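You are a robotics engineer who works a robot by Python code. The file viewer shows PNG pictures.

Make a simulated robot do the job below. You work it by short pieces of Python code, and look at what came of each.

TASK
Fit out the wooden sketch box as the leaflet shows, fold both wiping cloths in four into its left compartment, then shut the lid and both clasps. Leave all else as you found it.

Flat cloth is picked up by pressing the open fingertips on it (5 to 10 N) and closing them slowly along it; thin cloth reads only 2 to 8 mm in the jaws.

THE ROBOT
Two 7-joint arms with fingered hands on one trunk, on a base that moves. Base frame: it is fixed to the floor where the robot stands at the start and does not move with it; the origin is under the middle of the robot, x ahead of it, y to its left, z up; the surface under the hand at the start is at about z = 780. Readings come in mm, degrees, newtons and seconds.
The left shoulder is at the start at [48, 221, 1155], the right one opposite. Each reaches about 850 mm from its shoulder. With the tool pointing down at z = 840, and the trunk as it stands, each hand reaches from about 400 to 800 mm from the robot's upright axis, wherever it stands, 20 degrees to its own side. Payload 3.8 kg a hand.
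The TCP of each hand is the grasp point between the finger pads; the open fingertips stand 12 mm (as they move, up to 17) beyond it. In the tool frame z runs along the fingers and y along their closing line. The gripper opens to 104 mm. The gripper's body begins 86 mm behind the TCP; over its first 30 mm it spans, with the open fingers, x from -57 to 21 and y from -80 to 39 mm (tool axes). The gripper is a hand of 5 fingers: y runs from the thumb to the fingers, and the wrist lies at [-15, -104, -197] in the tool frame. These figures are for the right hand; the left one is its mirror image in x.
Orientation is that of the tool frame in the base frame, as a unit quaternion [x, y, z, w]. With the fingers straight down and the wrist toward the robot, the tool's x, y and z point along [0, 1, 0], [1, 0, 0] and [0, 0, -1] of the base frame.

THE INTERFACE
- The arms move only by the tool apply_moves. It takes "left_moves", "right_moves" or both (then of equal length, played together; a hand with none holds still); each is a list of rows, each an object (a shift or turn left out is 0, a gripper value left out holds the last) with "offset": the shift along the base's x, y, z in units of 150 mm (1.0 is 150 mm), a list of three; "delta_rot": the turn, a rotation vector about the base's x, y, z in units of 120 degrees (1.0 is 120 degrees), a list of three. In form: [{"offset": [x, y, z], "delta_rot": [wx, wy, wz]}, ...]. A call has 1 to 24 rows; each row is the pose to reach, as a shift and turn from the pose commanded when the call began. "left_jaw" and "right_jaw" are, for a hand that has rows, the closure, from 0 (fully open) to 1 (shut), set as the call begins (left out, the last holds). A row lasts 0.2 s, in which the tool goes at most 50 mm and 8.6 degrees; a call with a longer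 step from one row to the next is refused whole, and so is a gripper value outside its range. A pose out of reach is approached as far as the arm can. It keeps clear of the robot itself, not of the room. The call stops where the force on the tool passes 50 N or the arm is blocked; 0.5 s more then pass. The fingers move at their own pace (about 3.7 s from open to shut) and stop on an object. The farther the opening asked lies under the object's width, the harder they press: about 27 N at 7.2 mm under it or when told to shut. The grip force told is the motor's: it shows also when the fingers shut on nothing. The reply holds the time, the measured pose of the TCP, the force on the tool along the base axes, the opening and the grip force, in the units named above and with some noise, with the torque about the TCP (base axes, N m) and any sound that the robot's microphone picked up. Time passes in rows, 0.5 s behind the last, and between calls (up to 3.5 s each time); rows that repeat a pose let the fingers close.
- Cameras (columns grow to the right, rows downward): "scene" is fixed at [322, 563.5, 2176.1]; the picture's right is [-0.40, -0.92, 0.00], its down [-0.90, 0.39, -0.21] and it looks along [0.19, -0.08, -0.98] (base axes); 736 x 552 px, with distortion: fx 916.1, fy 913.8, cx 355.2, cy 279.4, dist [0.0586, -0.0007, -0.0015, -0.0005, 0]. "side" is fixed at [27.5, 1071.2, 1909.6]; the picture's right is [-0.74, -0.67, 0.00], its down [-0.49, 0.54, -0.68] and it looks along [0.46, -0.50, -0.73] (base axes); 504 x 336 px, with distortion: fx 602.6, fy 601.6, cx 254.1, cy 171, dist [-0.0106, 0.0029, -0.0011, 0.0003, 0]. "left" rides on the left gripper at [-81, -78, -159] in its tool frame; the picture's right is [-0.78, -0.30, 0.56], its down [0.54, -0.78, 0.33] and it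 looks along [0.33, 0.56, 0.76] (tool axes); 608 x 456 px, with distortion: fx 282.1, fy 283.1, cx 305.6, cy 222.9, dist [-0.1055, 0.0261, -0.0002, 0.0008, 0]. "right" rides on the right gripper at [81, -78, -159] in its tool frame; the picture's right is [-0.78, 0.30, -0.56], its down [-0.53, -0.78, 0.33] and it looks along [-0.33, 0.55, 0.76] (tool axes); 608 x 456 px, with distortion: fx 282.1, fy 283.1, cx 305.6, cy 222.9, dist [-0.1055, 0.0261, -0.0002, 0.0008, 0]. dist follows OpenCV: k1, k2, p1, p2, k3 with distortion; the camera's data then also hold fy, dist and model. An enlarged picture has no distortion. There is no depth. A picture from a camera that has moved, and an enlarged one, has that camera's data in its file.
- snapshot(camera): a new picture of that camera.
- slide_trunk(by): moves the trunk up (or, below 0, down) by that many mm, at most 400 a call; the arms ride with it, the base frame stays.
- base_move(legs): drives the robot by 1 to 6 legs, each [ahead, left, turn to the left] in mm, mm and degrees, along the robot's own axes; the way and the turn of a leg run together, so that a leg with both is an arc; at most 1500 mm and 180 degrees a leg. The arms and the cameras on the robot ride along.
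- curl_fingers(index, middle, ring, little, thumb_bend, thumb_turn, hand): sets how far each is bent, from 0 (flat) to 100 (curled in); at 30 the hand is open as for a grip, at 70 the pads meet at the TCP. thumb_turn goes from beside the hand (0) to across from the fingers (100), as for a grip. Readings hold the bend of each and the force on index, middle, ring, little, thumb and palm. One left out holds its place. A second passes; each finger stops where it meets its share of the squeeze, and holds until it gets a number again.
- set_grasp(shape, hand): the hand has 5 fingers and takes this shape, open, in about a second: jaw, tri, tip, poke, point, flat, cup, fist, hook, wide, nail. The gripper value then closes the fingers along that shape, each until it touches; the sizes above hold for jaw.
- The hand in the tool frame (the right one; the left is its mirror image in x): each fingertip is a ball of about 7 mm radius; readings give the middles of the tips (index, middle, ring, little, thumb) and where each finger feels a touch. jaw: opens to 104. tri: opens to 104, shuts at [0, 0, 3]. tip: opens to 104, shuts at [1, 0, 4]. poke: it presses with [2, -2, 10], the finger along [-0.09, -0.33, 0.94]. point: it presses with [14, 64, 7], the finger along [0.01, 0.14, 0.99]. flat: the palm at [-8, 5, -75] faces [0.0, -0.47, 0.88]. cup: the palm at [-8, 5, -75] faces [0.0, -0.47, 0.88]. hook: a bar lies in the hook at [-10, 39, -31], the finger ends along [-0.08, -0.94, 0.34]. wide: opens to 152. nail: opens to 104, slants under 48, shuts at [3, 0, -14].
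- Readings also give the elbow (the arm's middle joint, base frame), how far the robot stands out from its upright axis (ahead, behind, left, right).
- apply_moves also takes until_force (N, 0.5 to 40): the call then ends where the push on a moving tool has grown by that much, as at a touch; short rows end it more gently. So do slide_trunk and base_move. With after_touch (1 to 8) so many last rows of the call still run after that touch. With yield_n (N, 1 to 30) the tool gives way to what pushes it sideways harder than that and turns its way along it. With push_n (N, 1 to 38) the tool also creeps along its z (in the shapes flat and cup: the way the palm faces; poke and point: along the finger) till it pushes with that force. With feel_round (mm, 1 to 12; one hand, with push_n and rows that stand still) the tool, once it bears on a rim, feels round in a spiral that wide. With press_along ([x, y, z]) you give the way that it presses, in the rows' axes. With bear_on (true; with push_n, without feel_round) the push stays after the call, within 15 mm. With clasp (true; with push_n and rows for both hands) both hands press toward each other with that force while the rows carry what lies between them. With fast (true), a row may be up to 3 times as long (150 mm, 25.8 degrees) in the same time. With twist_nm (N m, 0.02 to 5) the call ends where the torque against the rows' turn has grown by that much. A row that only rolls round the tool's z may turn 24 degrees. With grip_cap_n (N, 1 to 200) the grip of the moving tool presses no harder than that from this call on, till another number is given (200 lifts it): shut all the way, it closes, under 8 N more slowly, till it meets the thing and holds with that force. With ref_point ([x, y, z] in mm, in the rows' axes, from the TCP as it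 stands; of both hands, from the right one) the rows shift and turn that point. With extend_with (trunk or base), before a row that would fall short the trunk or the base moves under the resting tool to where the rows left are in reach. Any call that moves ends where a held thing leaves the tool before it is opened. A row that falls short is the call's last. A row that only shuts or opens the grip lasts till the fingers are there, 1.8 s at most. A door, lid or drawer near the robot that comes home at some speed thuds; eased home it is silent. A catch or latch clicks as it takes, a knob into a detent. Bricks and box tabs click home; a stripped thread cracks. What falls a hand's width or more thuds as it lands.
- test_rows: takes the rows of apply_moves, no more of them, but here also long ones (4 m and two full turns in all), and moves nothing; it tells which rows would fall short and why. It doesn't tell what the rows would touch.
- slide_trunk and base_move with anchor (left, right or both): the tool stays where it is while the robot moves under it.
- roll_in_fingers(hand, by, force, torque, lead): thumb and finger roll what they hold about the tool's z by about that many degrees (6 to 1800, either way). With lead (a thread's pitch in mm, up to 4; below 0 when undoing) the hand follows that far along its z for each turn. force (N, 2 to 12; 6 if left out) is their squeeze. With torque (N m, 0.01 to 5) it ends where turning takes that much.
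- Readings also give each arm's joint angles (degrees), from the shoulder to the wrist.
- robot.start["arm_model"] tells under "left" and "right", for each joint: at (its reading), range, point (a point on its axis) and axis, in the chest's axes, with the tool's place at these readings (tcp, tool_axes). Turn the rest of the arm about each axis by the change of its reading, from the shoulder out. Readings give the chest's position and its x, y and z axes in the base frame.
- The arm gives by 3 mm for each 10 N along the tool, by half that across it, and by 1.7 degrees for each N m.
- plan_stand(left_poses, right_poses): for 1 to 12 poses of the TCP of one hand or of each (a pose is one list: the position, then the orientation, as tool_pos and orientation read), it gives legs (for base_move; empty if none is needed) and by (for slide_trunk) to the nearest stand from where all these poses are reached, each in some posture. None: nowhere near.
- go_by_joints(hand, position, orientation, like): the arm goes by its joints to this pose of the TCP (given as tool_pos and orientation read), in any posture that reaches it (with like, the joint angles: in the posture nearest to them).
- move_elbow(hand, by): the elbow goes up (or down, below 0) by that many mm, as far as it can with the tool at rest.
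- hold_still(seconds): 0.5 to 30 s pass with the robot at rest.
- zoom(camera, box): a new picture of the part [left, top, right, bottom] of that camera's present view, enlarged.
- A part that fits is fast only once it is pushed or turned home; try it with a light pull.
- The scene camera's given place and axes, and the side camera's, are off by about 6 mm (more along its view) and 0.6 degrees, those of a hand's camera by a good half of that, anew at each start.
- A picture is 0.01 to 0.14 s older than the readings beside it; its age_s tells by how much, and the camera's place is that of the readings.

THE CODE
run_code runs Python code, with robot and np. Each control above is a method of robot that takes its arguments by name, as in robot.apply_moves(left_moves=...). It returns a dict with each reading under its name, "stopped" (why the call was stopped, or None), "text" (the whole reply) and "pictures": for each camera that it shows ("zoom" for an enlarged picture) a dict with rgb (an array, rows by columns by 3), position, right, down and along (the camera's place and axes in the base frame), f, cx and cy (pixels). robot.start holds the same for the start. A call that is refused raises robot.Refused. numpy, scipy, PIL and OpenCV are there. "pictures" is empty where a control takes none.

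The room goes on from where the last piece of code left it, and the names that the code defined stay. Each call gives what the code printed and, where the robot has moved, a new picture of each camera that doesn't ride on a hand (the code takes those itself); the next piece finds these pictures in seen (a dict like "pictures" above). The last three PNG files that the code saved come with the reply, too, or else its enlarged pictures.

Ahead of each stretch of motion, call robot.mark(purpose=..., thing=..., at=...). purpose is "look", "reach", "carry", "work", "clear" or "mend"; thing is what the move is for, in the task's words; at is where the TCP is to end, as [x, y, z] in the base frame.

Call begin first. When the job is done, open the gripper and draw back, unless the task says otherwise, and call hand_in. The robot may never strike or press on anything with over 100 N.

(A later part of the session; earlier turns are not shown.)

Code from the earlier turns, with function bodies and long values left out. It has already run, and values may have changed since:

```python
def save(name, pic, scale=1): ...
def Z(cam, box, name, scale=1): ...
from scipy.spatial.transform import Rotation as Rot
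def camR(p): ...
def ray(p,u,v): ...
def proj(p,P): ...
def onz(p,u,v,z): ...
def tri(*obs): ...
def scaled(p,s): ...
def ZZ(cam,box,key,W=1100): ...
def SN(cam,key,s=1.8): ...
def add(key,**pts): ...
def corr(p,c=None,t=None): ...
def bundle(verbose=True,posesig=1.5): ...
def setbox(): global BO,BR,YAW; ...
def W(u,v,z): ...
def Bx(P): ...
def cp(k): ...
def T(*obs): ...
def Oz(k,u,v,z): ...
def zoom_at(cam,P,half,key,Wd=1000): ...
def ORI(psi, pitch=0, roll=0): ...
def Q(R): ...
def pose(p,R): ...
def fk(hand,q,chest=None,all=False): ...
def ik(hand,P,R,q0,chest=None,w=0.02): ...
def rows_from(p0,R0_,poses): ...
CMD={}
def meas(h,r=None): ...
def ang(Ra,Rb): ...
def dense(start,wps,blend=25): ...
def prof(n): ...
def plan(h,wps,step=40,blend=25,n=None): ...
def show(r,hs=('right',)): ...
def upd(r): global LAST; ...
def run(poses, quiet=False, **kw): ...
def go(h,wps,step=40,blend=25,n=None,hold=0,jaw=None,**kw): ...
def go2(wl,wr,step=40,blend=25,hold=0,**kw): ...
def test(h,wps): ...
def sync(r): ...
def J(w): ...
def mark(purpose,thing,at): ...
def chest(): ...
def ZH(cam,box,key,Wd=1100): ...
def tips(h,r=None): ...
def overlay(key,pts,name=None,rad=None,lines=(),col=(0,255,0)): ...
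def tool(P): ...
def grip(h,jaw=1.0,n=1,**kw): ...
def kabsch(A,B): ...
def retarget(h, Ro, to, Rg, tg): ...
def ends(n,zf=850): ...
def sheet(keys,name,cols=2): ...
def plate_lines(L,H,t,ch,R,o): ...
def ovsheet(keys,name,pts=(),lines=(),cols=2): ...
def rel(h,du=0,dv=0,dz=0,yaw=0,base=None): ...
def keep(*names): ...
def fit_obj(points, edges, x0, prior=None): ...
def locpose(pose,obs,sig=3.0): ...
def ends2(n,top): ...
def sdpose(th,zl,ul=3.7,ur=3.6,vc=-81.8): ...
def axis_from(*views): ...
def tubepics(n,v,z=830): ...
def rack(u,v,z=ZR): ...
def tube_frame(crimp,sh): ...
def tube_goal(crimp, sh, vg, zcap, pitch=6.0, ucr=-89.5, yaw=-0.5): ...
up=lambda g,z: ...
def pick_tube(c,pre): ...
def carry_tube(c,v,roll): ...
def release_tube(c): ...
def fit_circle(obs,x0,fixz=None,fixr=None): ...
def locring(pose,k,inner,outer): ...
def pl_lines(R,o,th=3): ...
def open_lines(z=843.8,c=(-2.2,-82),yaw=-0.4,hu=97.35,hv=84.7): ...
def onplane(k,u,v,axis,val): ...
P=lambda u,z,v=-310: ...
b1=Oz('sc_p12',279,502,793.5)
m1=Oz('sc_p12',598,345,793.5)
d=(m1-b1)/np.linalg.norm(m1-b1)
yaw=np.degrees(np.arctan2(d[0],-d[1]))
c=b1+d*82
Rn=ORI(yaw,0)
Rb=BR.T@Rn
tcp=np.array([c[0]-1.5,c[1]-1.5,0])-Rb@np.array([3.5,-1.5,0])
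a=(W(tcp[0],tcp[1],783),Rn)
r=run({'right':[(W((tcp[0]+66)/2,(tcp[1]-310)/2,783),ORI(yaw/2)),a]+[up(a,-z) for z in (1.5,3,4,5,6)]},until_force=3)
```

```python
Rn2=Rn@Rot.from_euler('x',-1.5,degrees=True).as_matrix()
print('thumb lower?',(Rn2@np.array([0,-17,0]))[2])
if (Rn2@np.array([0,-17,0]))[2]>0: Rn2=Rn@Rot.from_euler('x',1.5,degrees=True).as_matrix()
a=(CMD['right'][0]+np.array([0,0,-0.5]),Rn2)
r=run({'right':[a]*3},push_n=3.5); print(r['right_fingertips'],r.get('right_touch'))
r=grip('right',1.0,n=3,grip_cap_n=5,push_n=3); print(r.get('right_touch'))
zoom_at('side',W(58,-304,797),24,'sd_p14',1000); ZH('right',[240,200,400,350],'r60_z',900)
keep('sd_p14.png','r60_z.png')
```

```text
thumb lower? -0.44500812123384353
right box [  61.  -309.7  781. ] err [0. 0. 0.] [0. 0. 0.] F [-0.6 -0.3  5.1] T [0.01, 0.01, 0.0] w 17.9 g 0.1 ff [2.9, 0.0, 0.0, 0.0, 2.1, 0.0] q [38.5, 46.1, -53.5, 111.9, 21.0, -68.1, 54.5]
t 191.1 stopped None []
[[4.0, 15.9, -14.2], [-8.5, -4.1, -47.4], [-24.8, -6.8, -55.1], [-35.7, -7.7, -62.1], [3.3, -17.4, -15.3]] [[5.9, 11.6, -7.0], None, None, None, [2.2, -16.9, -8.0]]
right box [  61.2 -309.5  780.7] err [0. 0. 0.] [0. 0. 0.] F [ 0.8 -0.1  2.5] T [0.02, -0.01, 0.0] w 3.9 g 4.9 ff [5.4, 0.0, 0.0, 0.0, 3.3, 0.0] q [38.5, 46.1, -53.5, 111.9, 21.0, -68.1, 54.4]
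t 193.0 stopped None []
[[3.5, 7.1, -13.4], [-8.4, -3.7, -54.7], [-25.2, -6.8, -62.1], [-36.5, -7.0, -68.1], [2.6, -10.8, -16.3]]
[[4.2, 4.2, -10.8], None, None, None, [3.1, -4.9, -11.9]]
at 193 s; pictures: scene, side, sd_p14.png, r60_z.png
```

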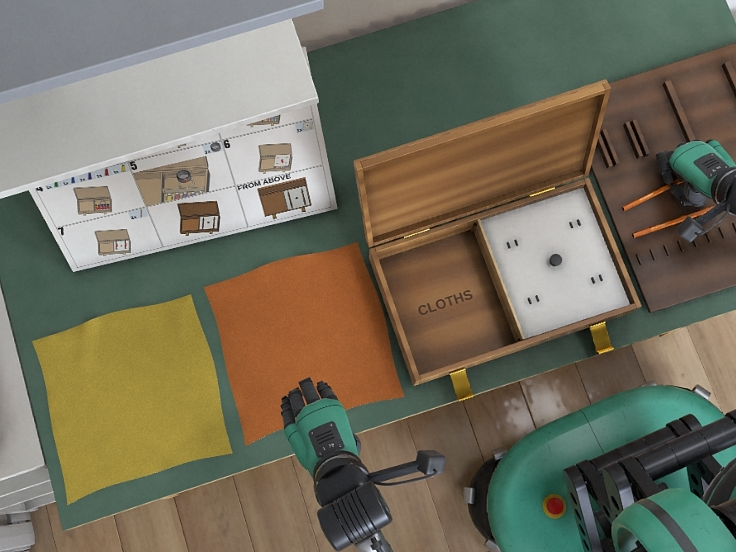

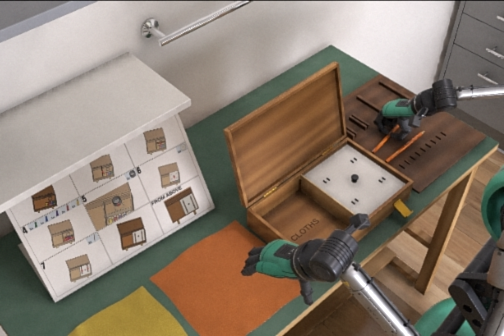

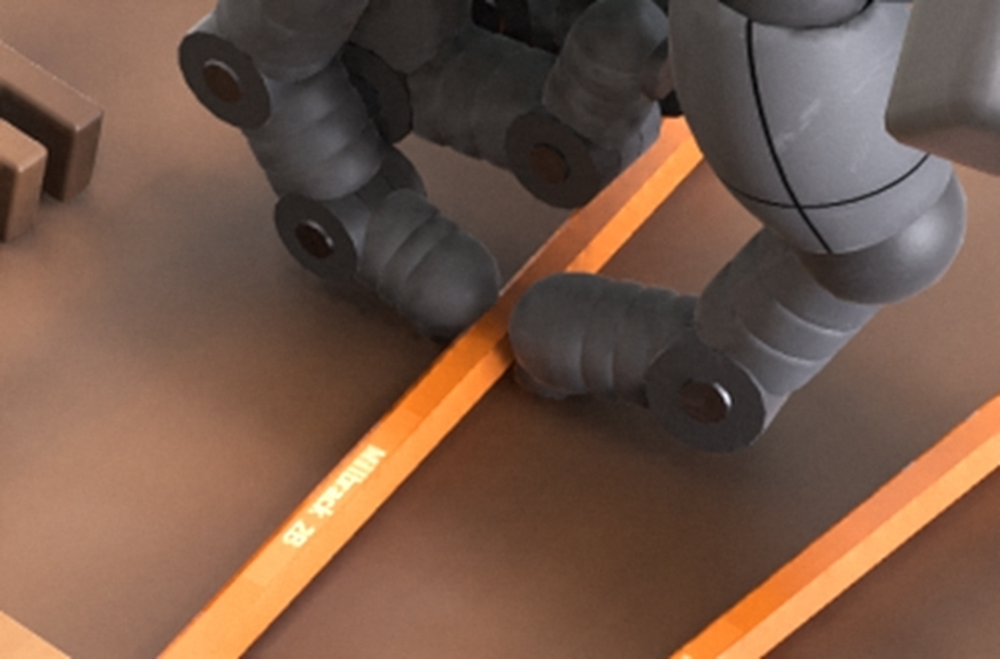

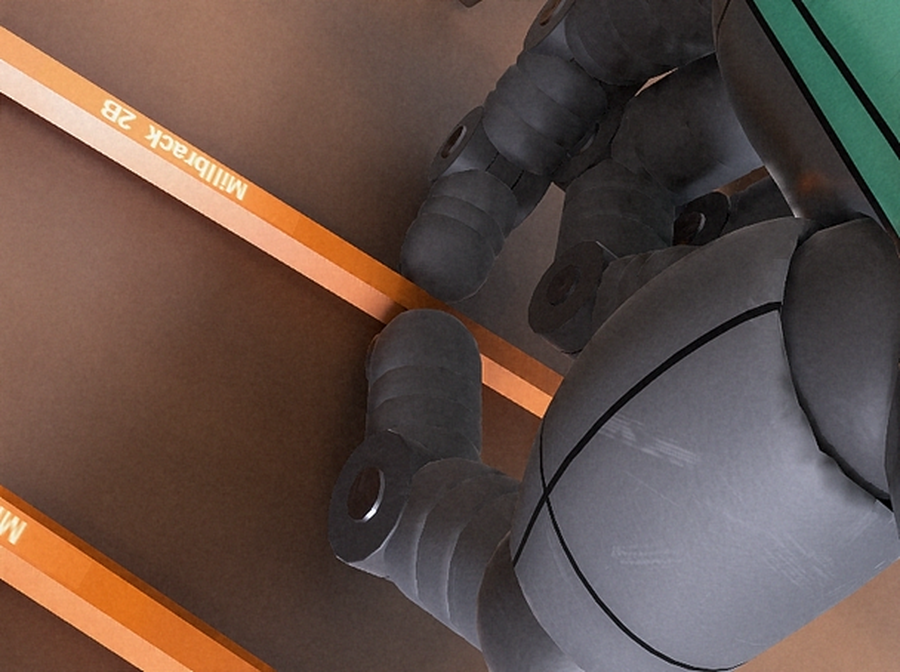

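```python
mark('carry','pencil',W(-6,-132,828))
a=(CMD['right'][0],Rn2)
r=run({'right':[up(a,z) for z in (8,16,24)]}); print(r['right_fingertips'],r.get('right_touch'))
zoom_at('side',W(60,-304,815),45,'sd_p15',1000); zoom_at('scene',W(60,-304,815),75,'sc_p15',1100); ZH('right',[120,120,420,380],'r61_z',900)
keep('sd_p15.png','sc_p15.png','r61_z.png')
```

```text
right box [  60.9 -309.7  804. ] err [-0.3 -0.1 -0.7] [-0.  -0.1 -0.1] F [ 0.1  0.  -0.1] T [0.0, 0.0, 0.01] w 3.1 g 4.3 ff [3.1, 0.1, 0.0, 0.1, 3.1, 0.0] q [39.9, 46.8, -52.1, 114.3, 23.3, -71.1, 53.6]
t 194.0 stopped None []
[[3.5, 7.1, -13.4], [-8.2, -3.0, -56.7], [-25.2, -5.0, -63.9], [-35.9, -6.3, -69.5], [2.6, -10.8, -16.3]] [[1.3, 0.7, -10.5], None, None, None, [0.8, -5.5, -11.8]]
at 194 s; pictures: scene, side, sd_p15.png, sc_p15.png, r61_z.png
```

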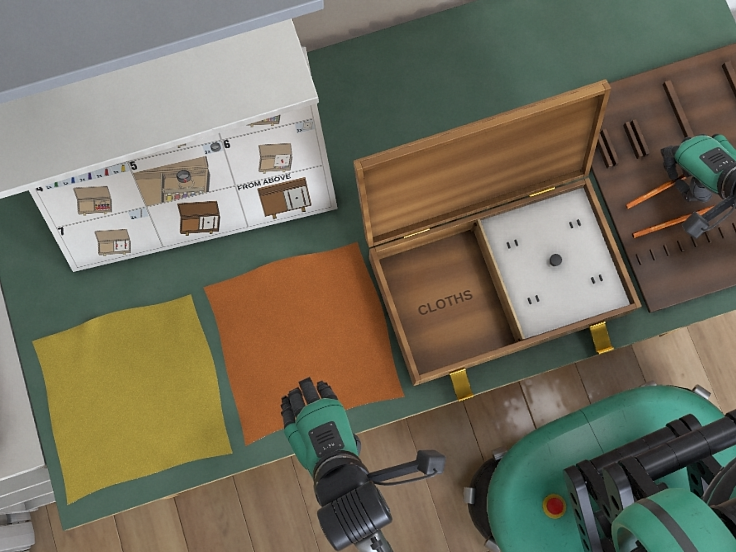

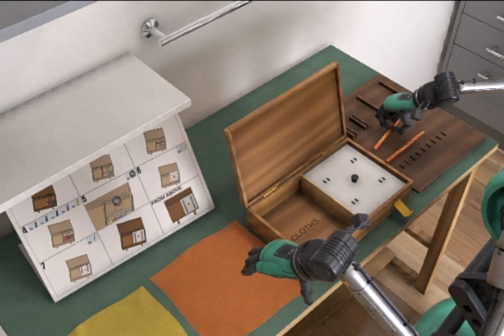

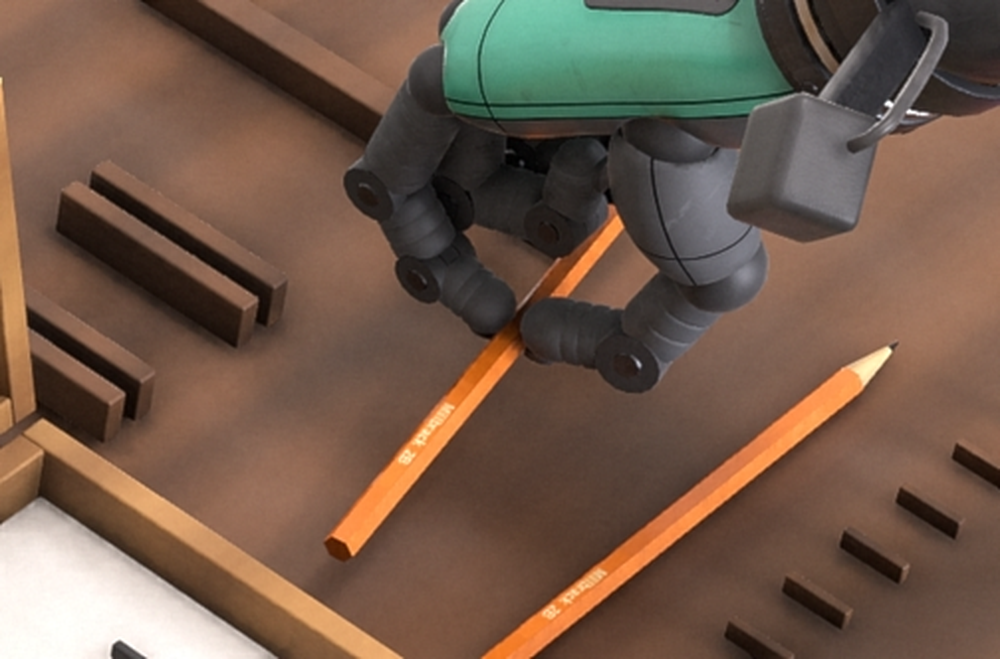

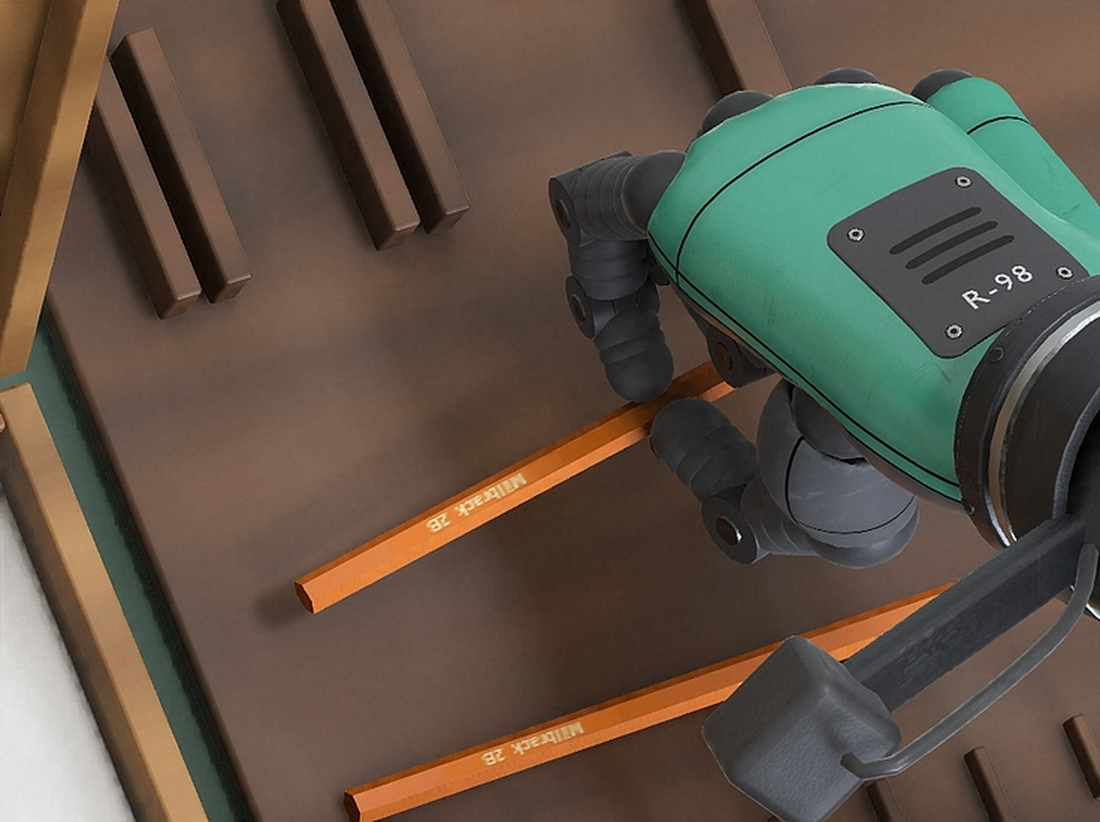

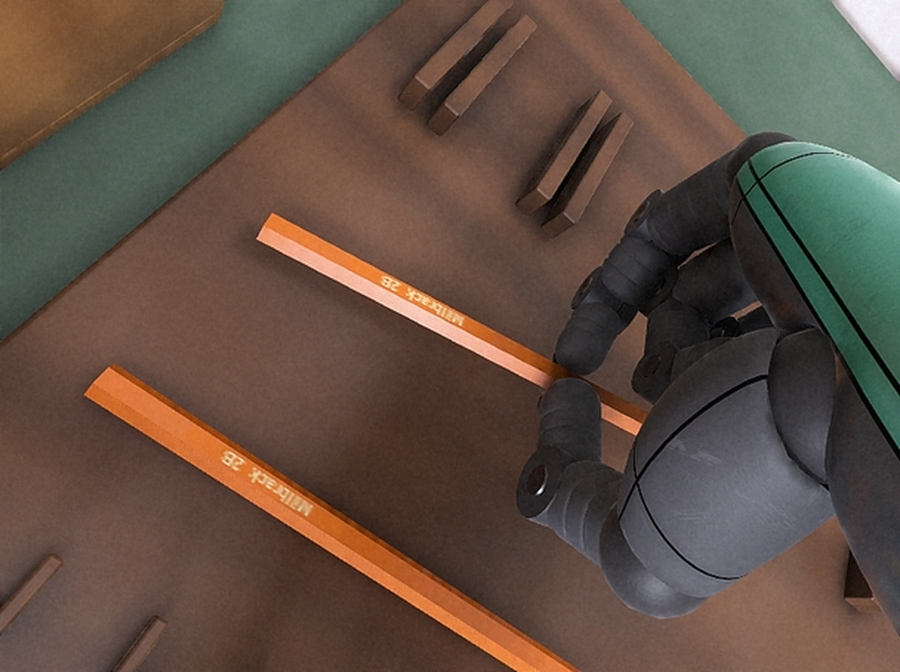

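```python
print('butt',T(('sc_p15',304,597),('sd_p15',338,548),('r61_z',264,226)),T(('sc_p15',304,597),('sd_p15',338,548)))
p,R=meas('right'); print('pinch',Bx(p+R@np.array([3,-2,-11])))
print('label', T(('sc_p15',524,480),('sd_p15',450,407),('r61_z',463,321)))
print('ref butt2',T(('sc_p15',351,805),('r61_z',96,381)))
# plate clips
cl={'bl_l':((358,382),(328,453)),'bl_r':((409,366),(367,425)),'br_l':((761,252),(628,231)),'br_r':((811,236),(664,204)),'fl_l':((495,742),(640,684)),'fl_r':((545,726),(678,654)),'fr_l':((902,609),(939,447)),'fr_r':((952,593),(974,420))}
CL={}
for k,(a,b) in cl.items():
    CL[k]=Oz('sc_pl',*a,834.7); print(k,T(('sc_pl',*a),('sd_pl',*b)),CL[k],Oz('sd_pl',*b,834.7))
print('knob',T(('sc_pl',665,477),('sd_pl',658,401)))
```

```text
butt (array([  47.7, -226.1,  805. ]), [0.3, 0.2, 0.2]) (array([  47.6, -225.7,  805.7]), [0.2, 0.2])
pinch [  58.2 -307.   814.9]
label (array([  55.4, -276.7,  813.3]), [0.6, 0.2, 0.8])
ref butt2 (array([   3.7, -222.6,  791.7]), [1.0, 1.0])
bl_l (array([ 43.8, -25.2, 835.4]), [0.2, 0.2]) [ 44.1 -25.3 834.7] [ 44.  -25.9 834.7]
bl_r (array([ 43.6, -37.8, 835.2]), [0.2, 0.2]) [ 43.8 -37.9 834.7] [ 43.7 -38.3 834.7]
br_l (array([  42.6, -125.2,  835.6]), [0.2, 0.2]) [  42.9 -125.3  834.7] [  42.9 -126.   834.7]
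br_r (array([  42.4, -137.6,  835.8]), [0.2, 0.2]) [  42.7 -137.8  834.7] [  42.8 -138.6  834.7]
fl_l (array([-45.9, -24.9, 834.1]), [0.2, 0.2]) [-45.8 -24.6 834.7] [-46.4 -24.6 834.7]
fl_r (array([-46.2, -37.1, 834.4]), [0.2, 0.2]) [-46.  -36.8 834.7] [-46.5 -37.  834.7]
fr_l (array([ -47.2, -124.6,  834.9]), [0.3, 0.3]) [ -47.  -124.5  834.7] [ -47.3 -124.9  834.7]
fr_r (array([ -47.3, -137. ,  834.4]), [0.2, 0.2]) [ -47.2 -136.8  834.7] [ -47.6 -136.9  834.7]
knob (array([ -2. , -81. , 846.8]), [0.0, 0.0])
at 194 s; pictures: none, as the robot has not moved
```

```python
ZH('right',[120,120,420,380],'r62_z',900); zoom_at('side',W(60,-304,815),45,'sd_p16',1000)
SN('right','r62_full')
keep('r62_z.png','sd_p16.png','r62_full.png')
```

```text
at 194 s; pictures: r62_z.png, sd_p16.png, r62_full.png
```

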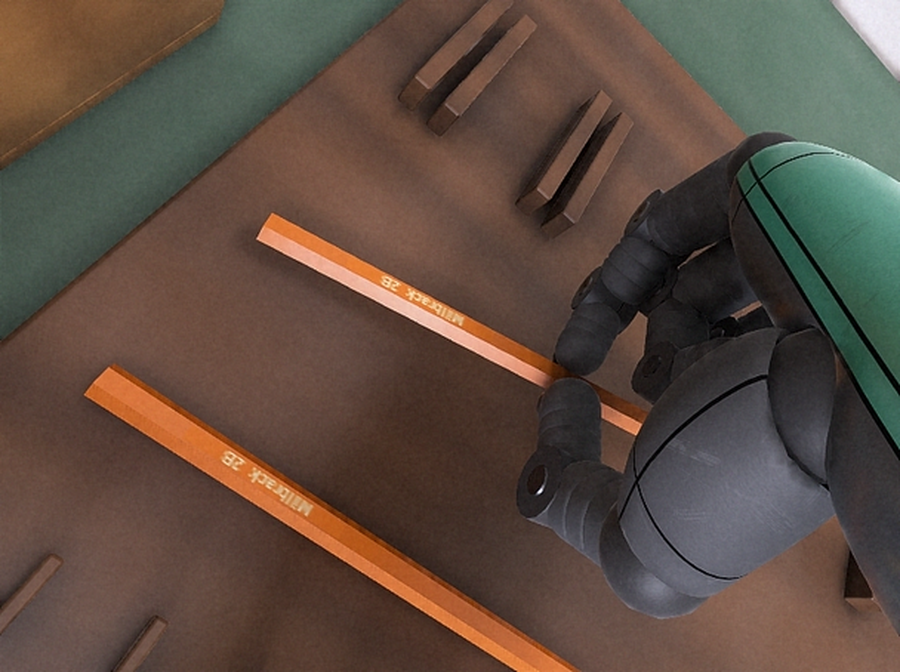

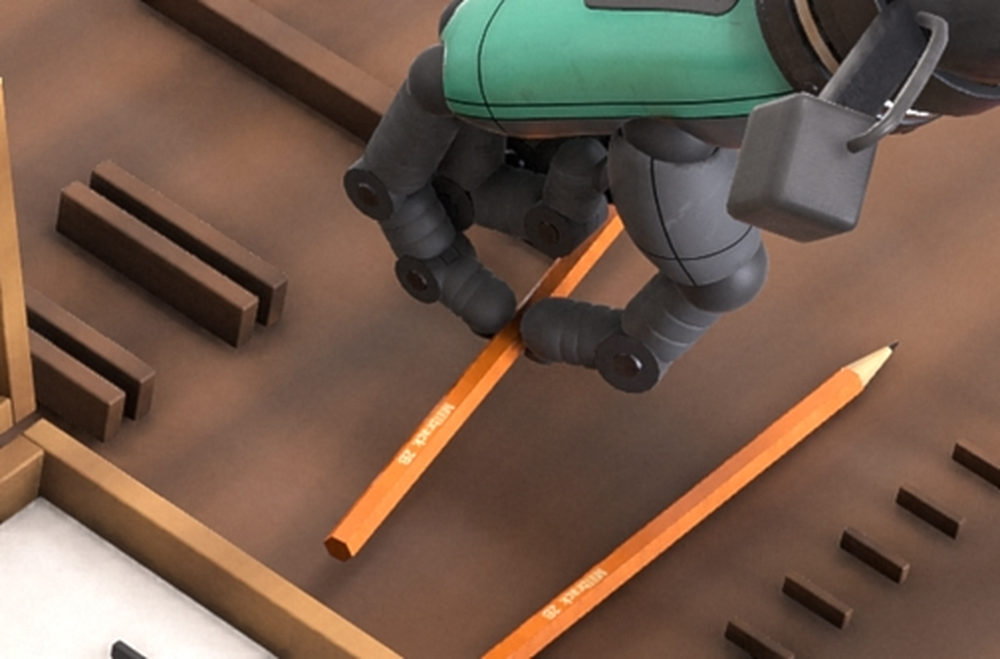

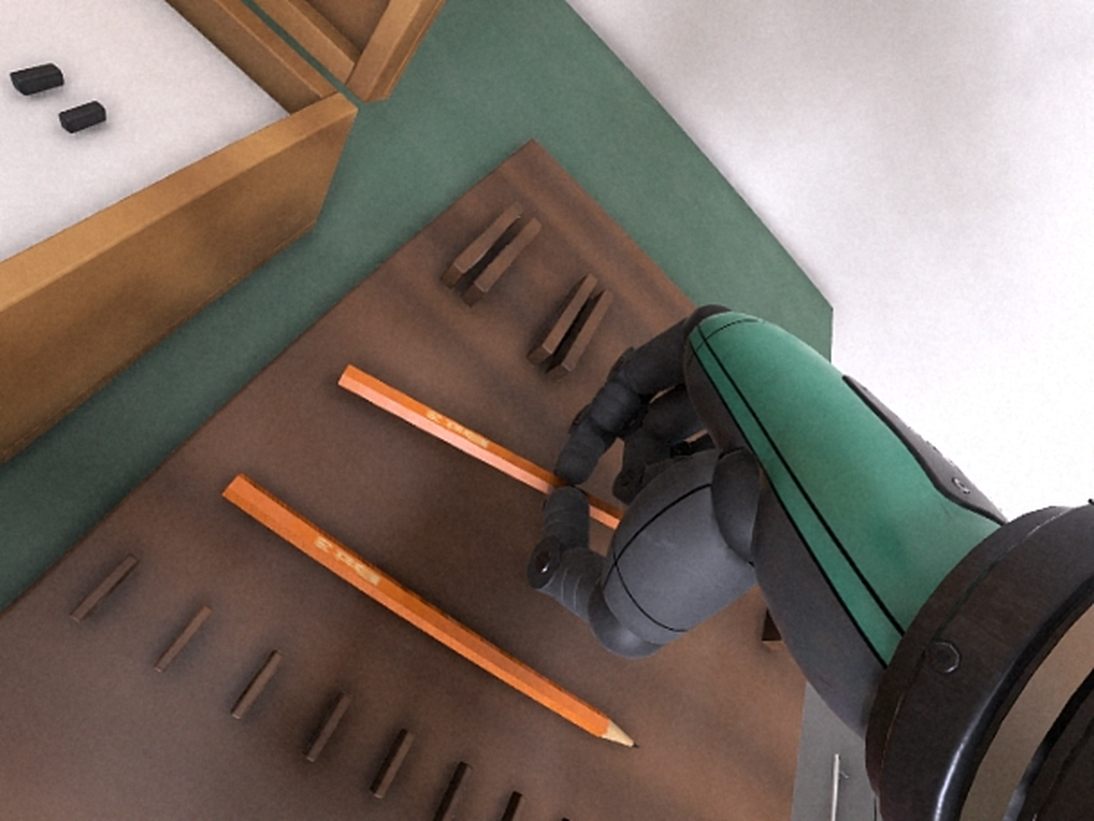

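```python
Rg_=ORI(89.5,6.5,-10)
pin=np.array([3,-2,-11.])
g=(W(-8,-131,862)-Rg_@pin,Rg_)
wp=[(W(55,-309,850),ORI(10,0,0)),(W(30,-290,875),ORI(30,2,-2)),(W(0,-215,878),ORI(65,5,-6)),g]
r=go('right',wp,step=25); print(r['right_fingertips'],r.get('right_touch'))
zoom_at('scene',W(-2,-120,850),90,'sc_p17',1300); zoom_at('side',W(-2,-120,850),55,'sd_p17',1300); ZH('right',[60,100,460,440],'r63_z',1100)
keep('sc_p17.png','sd_p17.png','r63_z.png')
```

```text
right box [  -6.5 -131.   849.7] err [-0.2  0.  -0.9] [-0.1  0.4  0.2] F [ 0.2  0.2 -0.4] T [-0.01, 0.03, -0.01] w 2.0 g 5.5 ff [3.8, 0.0, 0.0, 0.0, 3.5, 0.1] q [62.2, 19.9, -61.2, 89.0, 73.6, -81.0, -25.1]
t 198.9 stopped None []
[[3.9, 6.1, -13.3], [-8.2, -3.0, -56.7], [-25.2, -5.0, -63.9], [-35.9, -6.3, -69.5], [2.8, -10.5, -14.8]] [[0.3, 0.3, -9.4], None, None, None, [2.0, -5.0, -10.9]]
at 199 s; pictures: scene, side, sc_p17.png, sd_p17.png, r63_z.png
```

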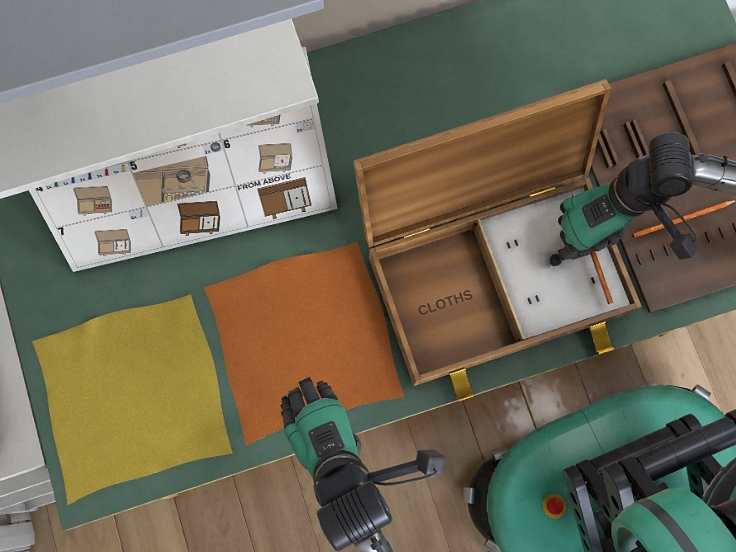

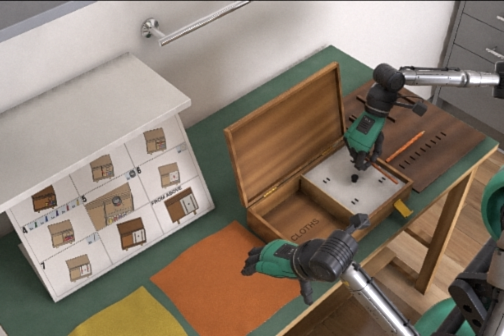

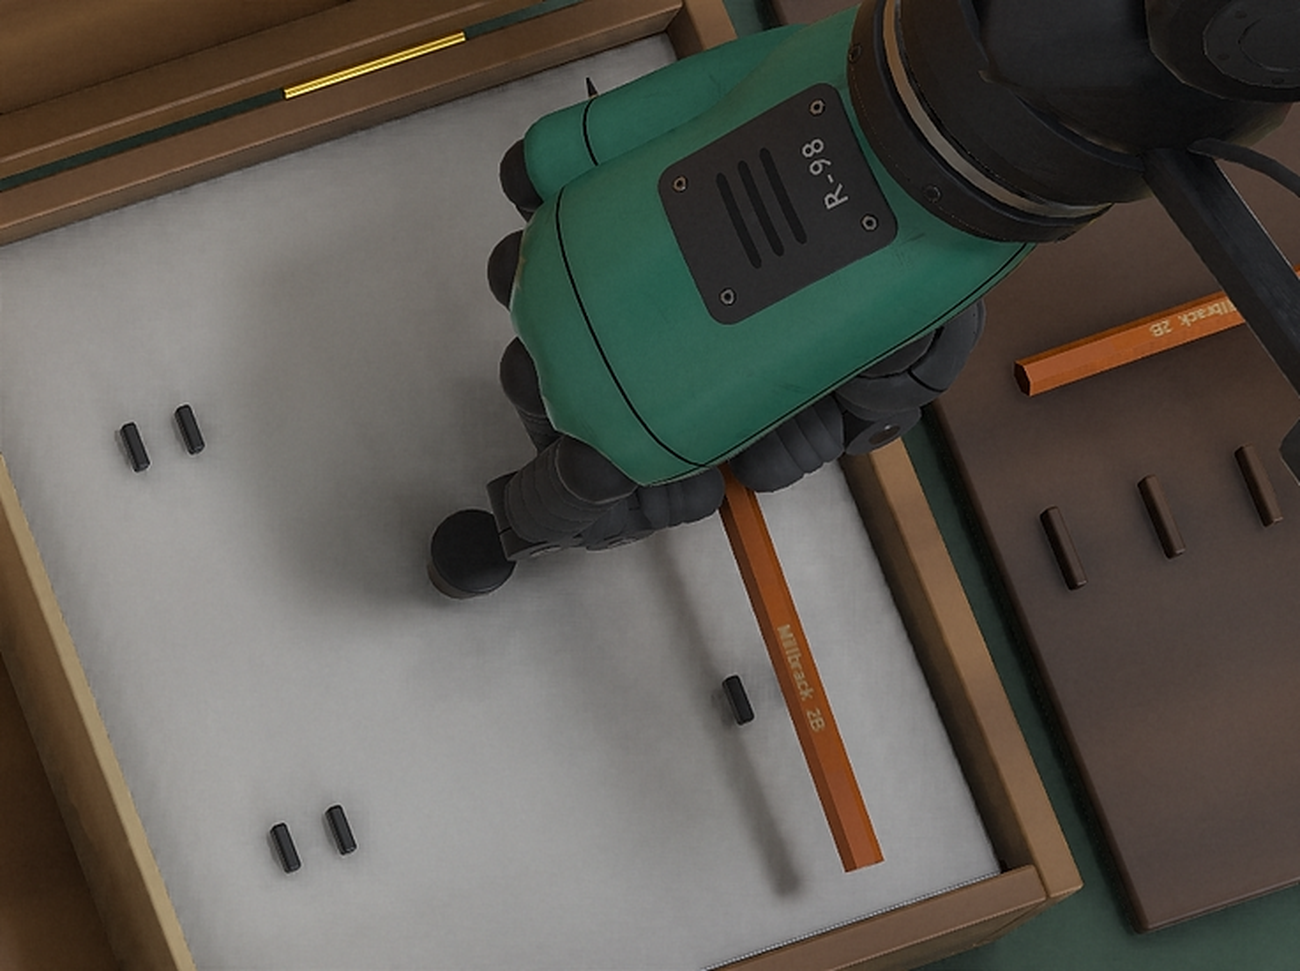

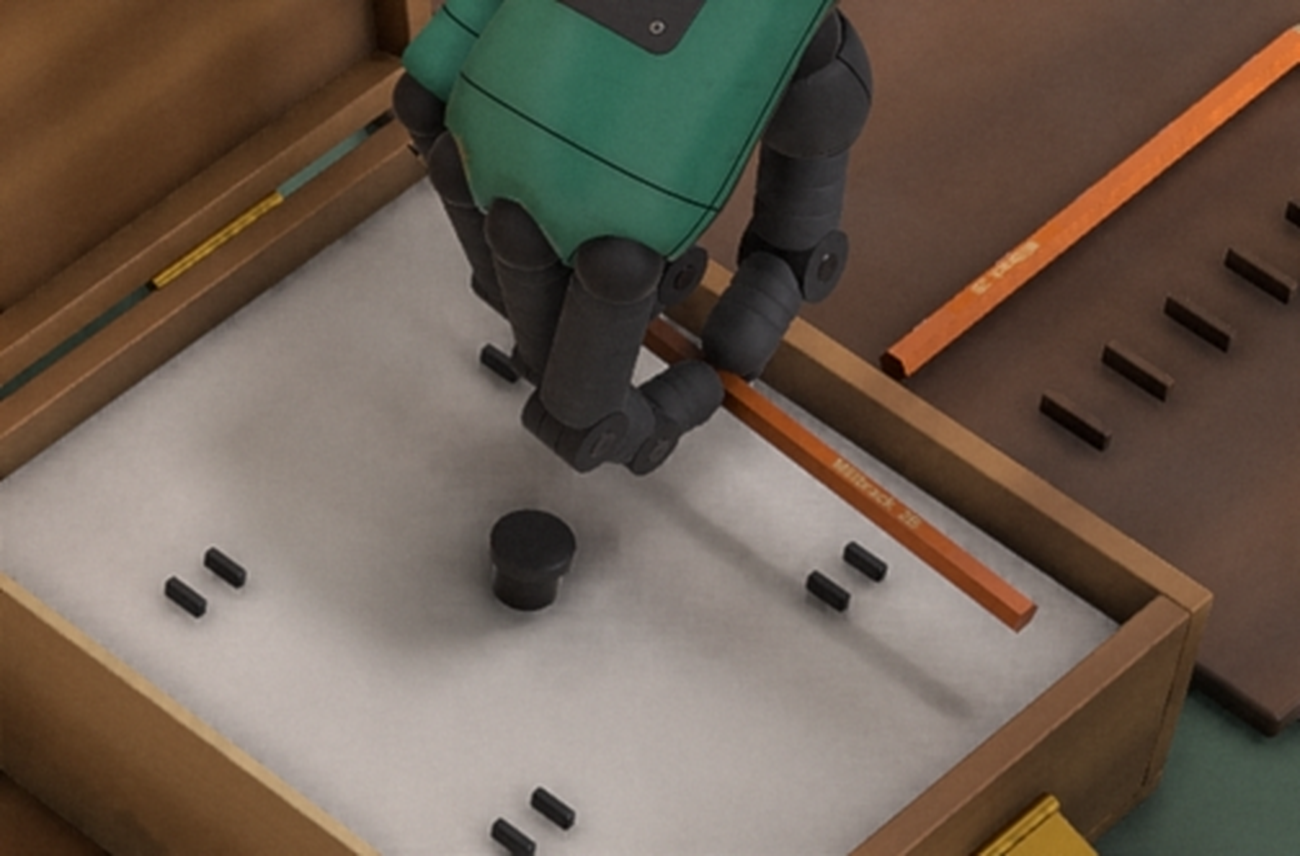

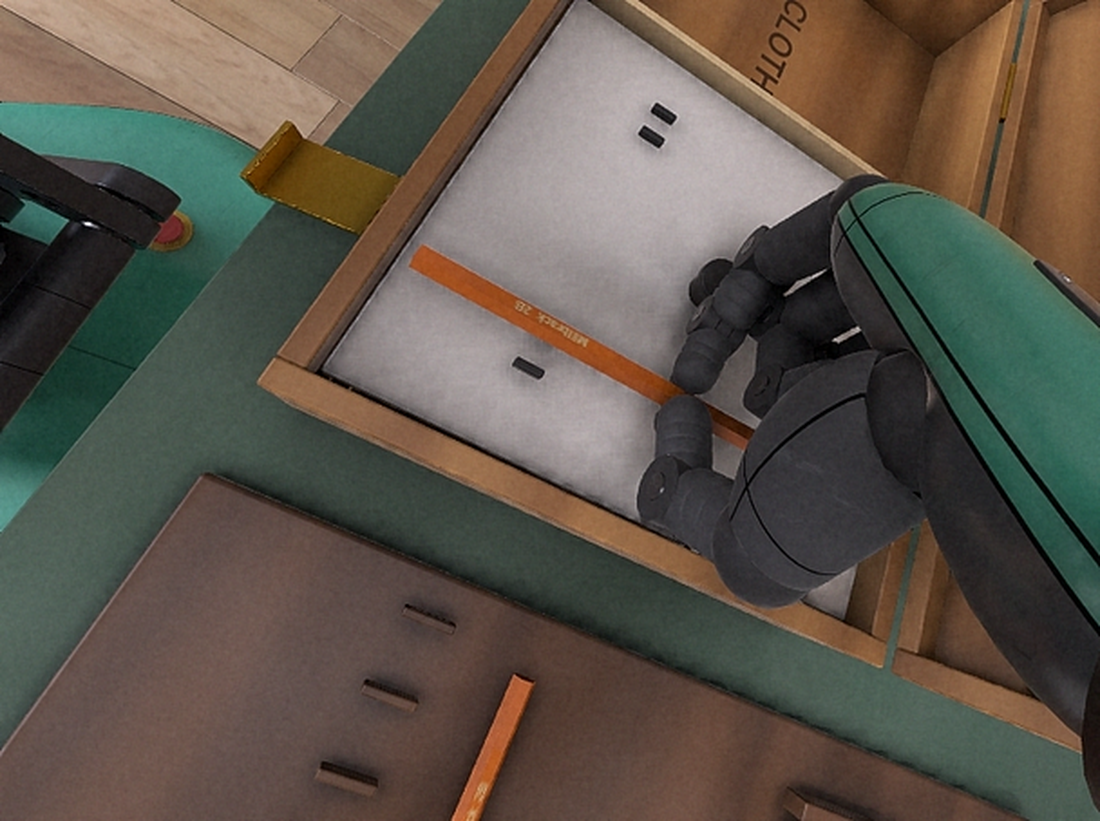

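```python
tp,e1=T(('sc_p17',589,77),('sd_p17',408,147)); bt,e2=T(('sc_p17',864,865),('sd_p17',1022,614)); print(tp,e1,bt,e2,T(('sc_p17',864,865),('sd_p17',1022,614),('r63_z',417,256)),np.linalg.norm(tp-bt))
d=(tp-bt)/np.linalg.norm(tp-bt); print('yaw',np.degrees(np.arctan2(d[1],d[0])),'pitch up',np.degrees(np.arcsin(d[2])))
p,R=meas('right'); print('pinch',Bx(p+R@np.array([3,-2,-10])),'axis at pinch',bt+d*82)
print('thumb IP disk',T(('sc_p17',884,434),('sd_p17',827,266),('r63_z',657,487)))
print('index DIP disk',T(('sc_p17',612,538),('sd_p17',656,454)))
print('index PIP disk',T(('sc_p17',545,549),('sd_p17',602,443)))
```

```text
[  81.3 -135.3  865. ] [0.1, 0.1] [ -90.2 -128.6  857.8] [0.1, 0.1] (array([ -90. , -128.8,  857.3]), [0.2, 0.1, 0.2]) 171.80699941845035
yaw -2.2625264869681274 pitch up 2.410319354848186
pinch [  -8.3 -131.1  860.2] axis at pinch [  -8.3 -131.8  861.2]
thumb IP disk (array([ -11.3, -158.5,  880.7]), [0.1, 0.4, 0.5])
index DIP disk (array([ -11.8, -104.7,  862.6]), [0.9, 0.9])
index PIP disk (array([-11.5, -85.6, 879.4]), [0.2, 0.2])
at 199 s; pictures: none, as the robot has not moved
```

```python
Ro=Rot.from_euler('ZY',[-2.26,-2.4],degrees=True).as_matrix(); to=bt+d*82
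Rg=Rot.from_euler('ZYX',[-0.55,0,5],degrees=True).as_matrix()
g=retarget('right',Ro,to,Rg,np.array([-6.5,-131.1,841.0])); print(Bx(g[0]))
r=go('right',[up(g,8),g],step=8,blend=3)
zoom_at('scene',W(-2,-120,840),90,'sc_p18',1300); zoom_at('side',W(-2,-120,840),55,'sd_p18',1300); ZH('right',[160,170,380,340],'r64_z',1100)
print(r['right_fingertips'],r.get('right_touch'))
keep('sc_p18.png','sd_p18.png','r64_z.png')
```

```text
[  -4.9 -129.3  830.4]
right box [  -5.4 -129.6  829.7] err [-0.5 -0.2 -0.7] [-0.2  0.3  0.1] F [ 0.3  0.  -0.1] T [0.0, 0.05, 0.01] w 2.0 g 4.6 ff [3.8, 0.1, 0.0, 0.1, 3.6, 0.0] q [58.8, 20.3, -59.4, 86.1, 76.9, -77.6, -31.9]
t 200.6 stopped None []
[[3.9, 6.1, -13.3], [-8.2, -3.0, -56.7], [-25.2, -5.0, -63.9], [-35.9, -6.3, -69.5], [2.8, -10.5, -14.8]] [[0.7, 1.0, -8.8], None, None, None, [2.2, -4.6, -11.3]]
at 201 s; pictures: scene, side, sc_p18.png, sd_p18.png, r64_z.png
```

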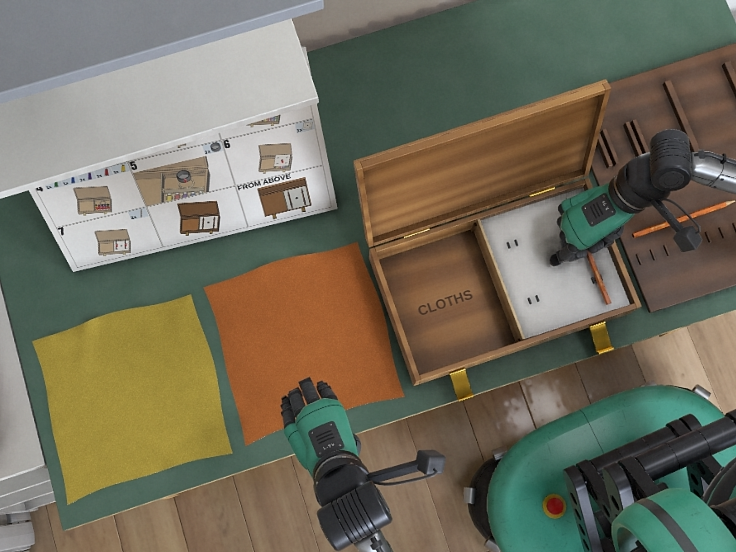

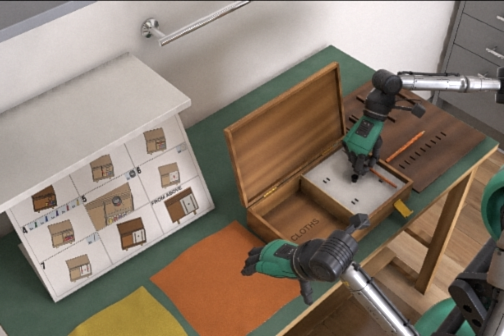

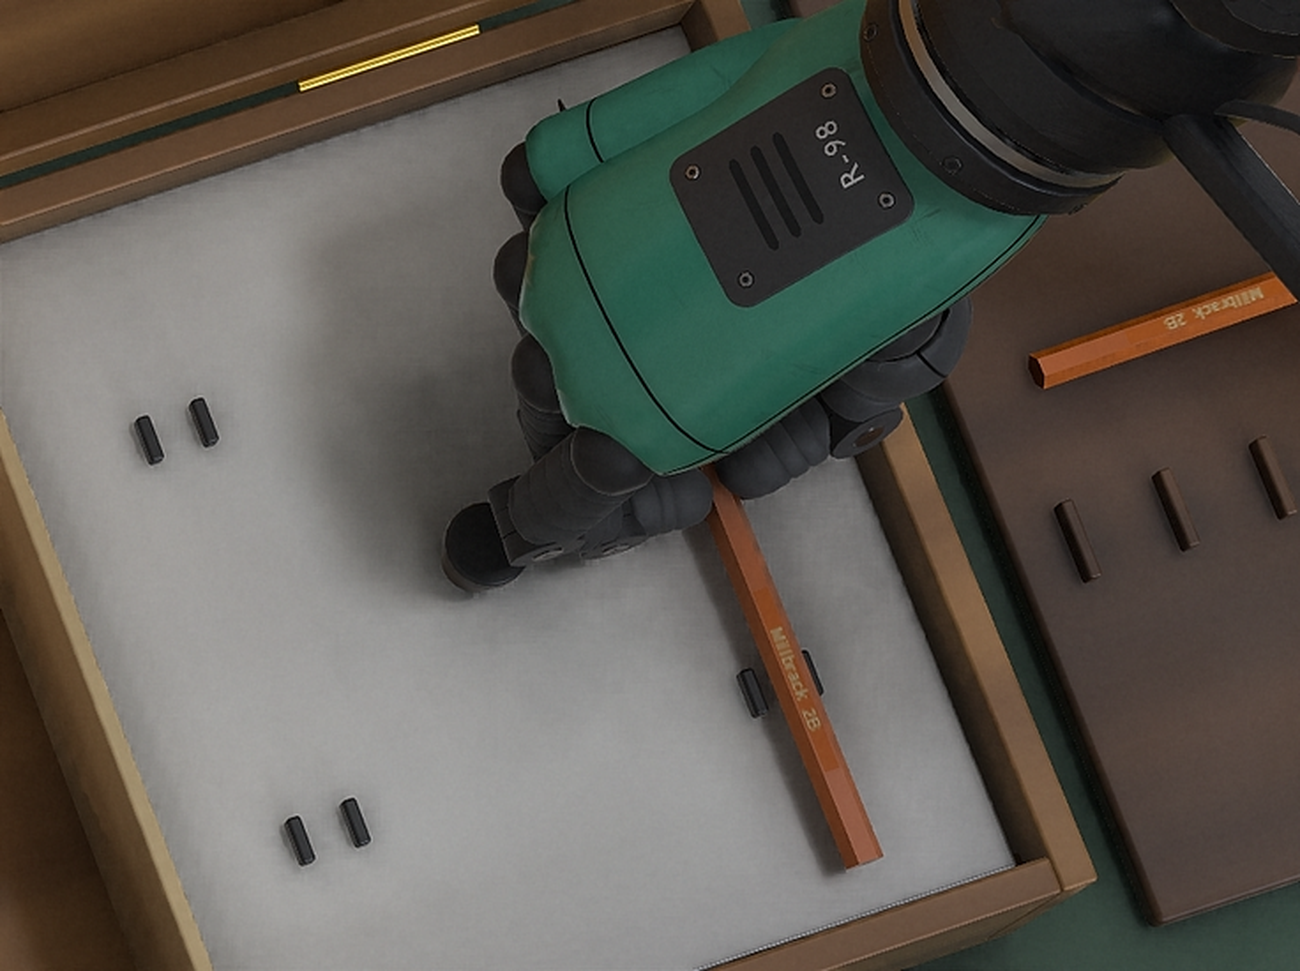

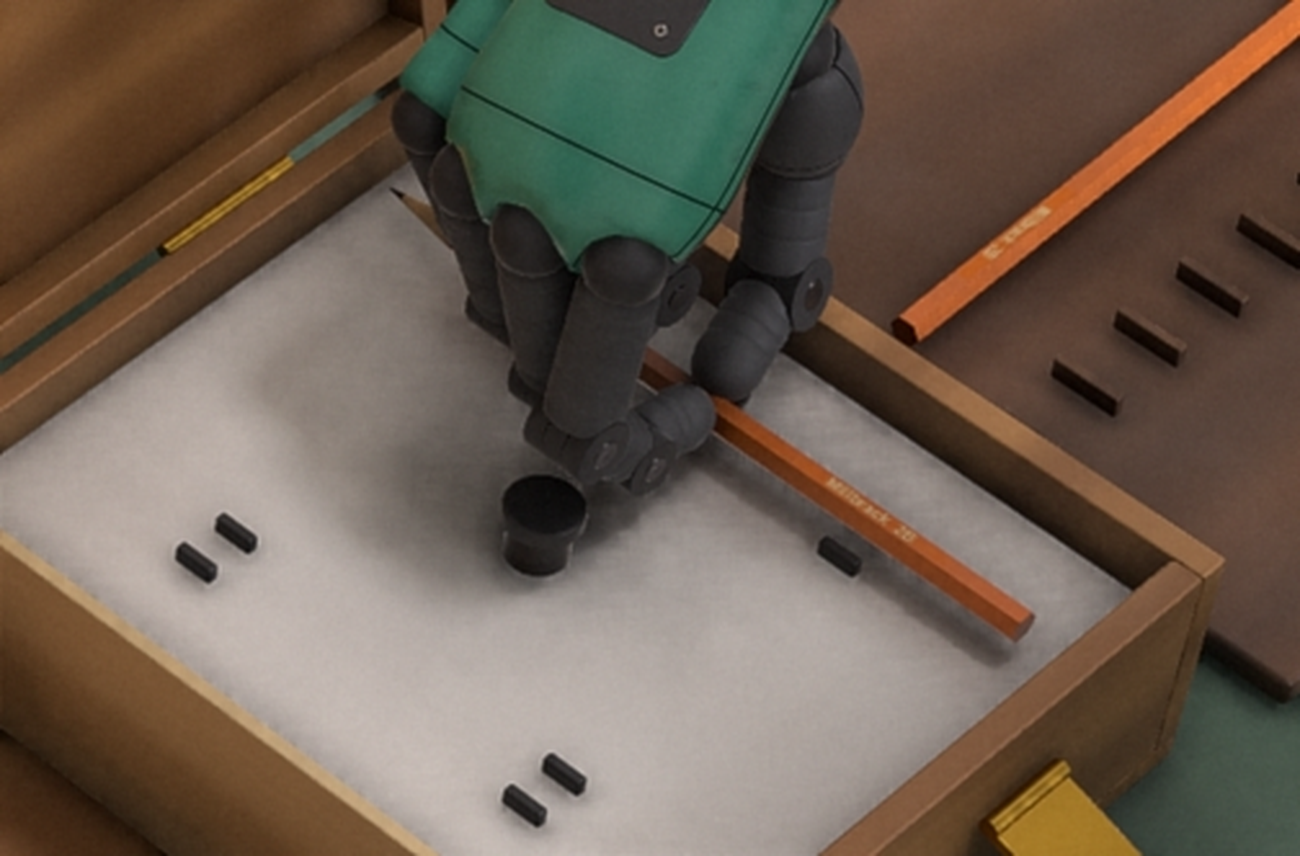

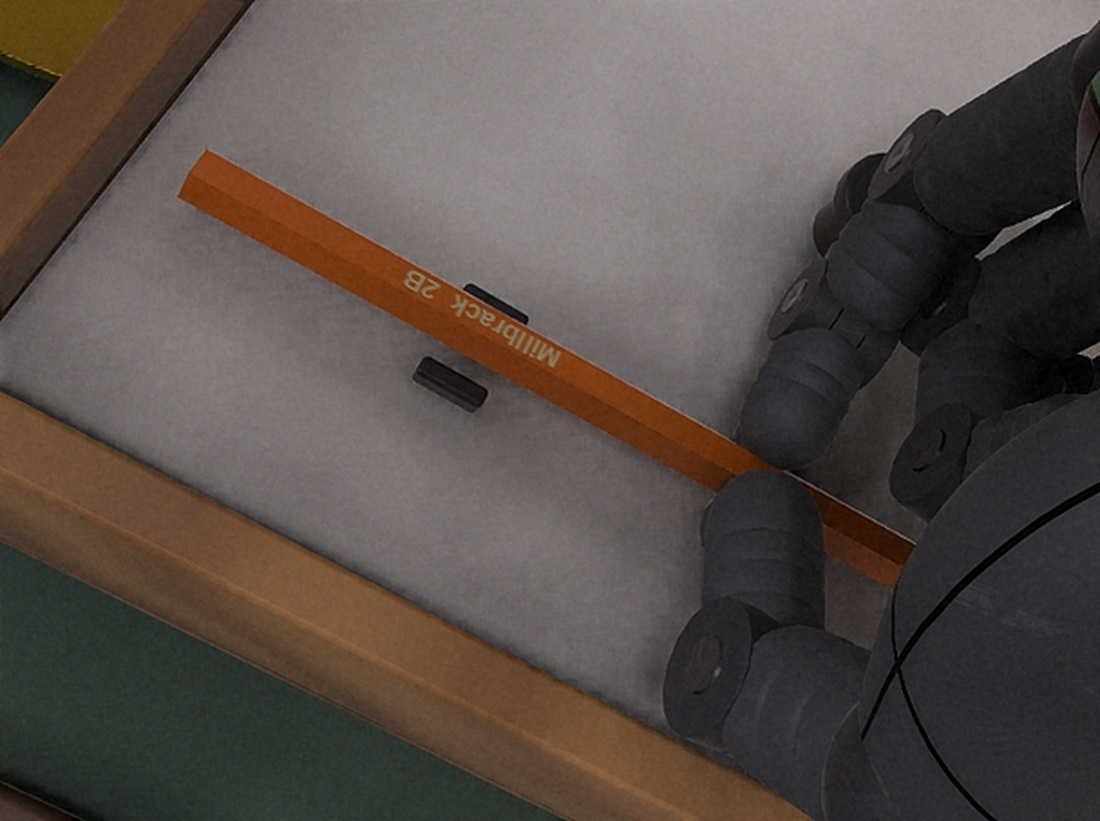

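```python
tp,e1=T(('sc_p18',560,98),('sd_p18',389,188)); bt,e2=T(('sc_p18',864,861),('sd_p18',1023,627)); print(tp,e1,bt,e2,T(('sc_p18',864,861),('sd_p18',1023,627),('r64_z',192,173)))
print('clip ref',T(('sc_p18',751,692),('sd_p18',839,552)),Oz('sc_p18',751,692,834.7),Oz('sc_p18',203,421,834.7))
d=(tp-bt)/np.linalg.norm(tp-bt)
vf=(bt+d*(-47.1-bt[0]))[1]; vb=(bt+d*(42.7-bt[0]))[1]; print('v at front/back clips',vf,vb,'target -130.7 -131.6')
```

```text
[  83.5 -131.6  842.9] [0.0, 0.0] [ -88.5 -131.6  839.6] [0.3, 0.3] (array([ -88.8, -131. ,  840.6]), [0.4, 0.3, 0.2])
clip ref (array([ -47.4, -124.3,  835.2]), [0.2, 0.2]) [ -47.2 -124.3  834.7] [ 43.8 -37.7 834.7]
v at front/back clips -131.59057947695663 -131.62706626669026 target -130.7 -131.6
at 201 s; pictures: none, as the robot has not moved
```

```python
a=rel('right',0,0.3,0,-0.35)
r=run({'right':[up(a,-z) for z in (1.5,3,4.2,5.4,6.4)]},until_force=1.5); print(r['right_fingertips'],r.get('right_touch'))
mark('clear','pencil',W(-5,-130,860))
r=grip('right',J(13),n=1); print(r.get('right_touch'))
a=CMD['right']
r=run({'right':[up(a,z) for z in (6,18,35)]})
zoom_at('scene',W(-2,-120,840),90,'sc_p19',1300); zoom_at('side',W(-2,-120,840),55,'sd_p19',1300); ZH('right',[140,170,440,400],'r65_z',1100)
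keep('sc_p19.png','sd_p19.png','r65_z.png')
```

```text
right box [  -4.8 -128.8  824.3] err [0. 0. 0.] [0. 0. 0.] F [ 0.  -0.4  1. ] T [0.04, 0.01, 0.02] w 2.0 g 5.0 ff [5.5, 0.1, 0.1, 0.0, 4.1, 0.0] q [58.4, 20.2, -59.5, 85.7, 76.5, -76.9, -32.0]
t 202.4 stopped stopped in row 5 (right hand): the force on the tool changed by as much as was asked; the commanded pose now lies on the row's line, as far along as the tool got []
[[3.9, 6.1, -13.3], [-8.2, -3.0, -56.7], [-25.2, -5.0, -63.9], [-35.9, -6.3, -69.5], [3.0, -11.0, -15.4]] [[0.9, 1.4, -8.3], None, None, None, [2.6, -4.8, -9.7]]
right box [  -5.7 -129.5  827.6] err [-1.  -0.6  3.3] [ 0.1 -0.1  0.1] F [-0.7 -1.5  7.2] T [-0.04, -0.01, 0.01] w 17.6 g 0.0 ff [5.2, 0.0, 0.1, 0.0, 5.6, 0.0] q [58.5, 20.3, -59.4, 86.0, 76.6, -77.1, -31.9]
t 203.9 stopped None []
[[3.9, 11.8, -14.1], [-8.2, -3.0, -56.7], [-25.2, -5.0, -63.9], [-35.9, -6.3, -69.5], [3.3, -17.2, -16.7]]
[[1.4, 40.3, -19.8], None, None, None, [-0.6, -37.8, -11.9]]
right box [  -4.9 -128.5  859.3] err [-0.1  0.3  0. ] [-0.1 -0.1  0. ] F [ 0.2  0.  -0.3] T [0.01, 0.04, 0.01] w 14.8 g 0.2 ff [0.0, 0.0, 0.1, 0.0, 0.0, 0.0] q [60.8, 20.4, -57.9, 88.2, 77.7, -80.2, -29.0]
t 205.0 stopped None []
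at 205 s; pictures: scene, side, sc_p19.png, sd_p19.png, r65_z.png
```

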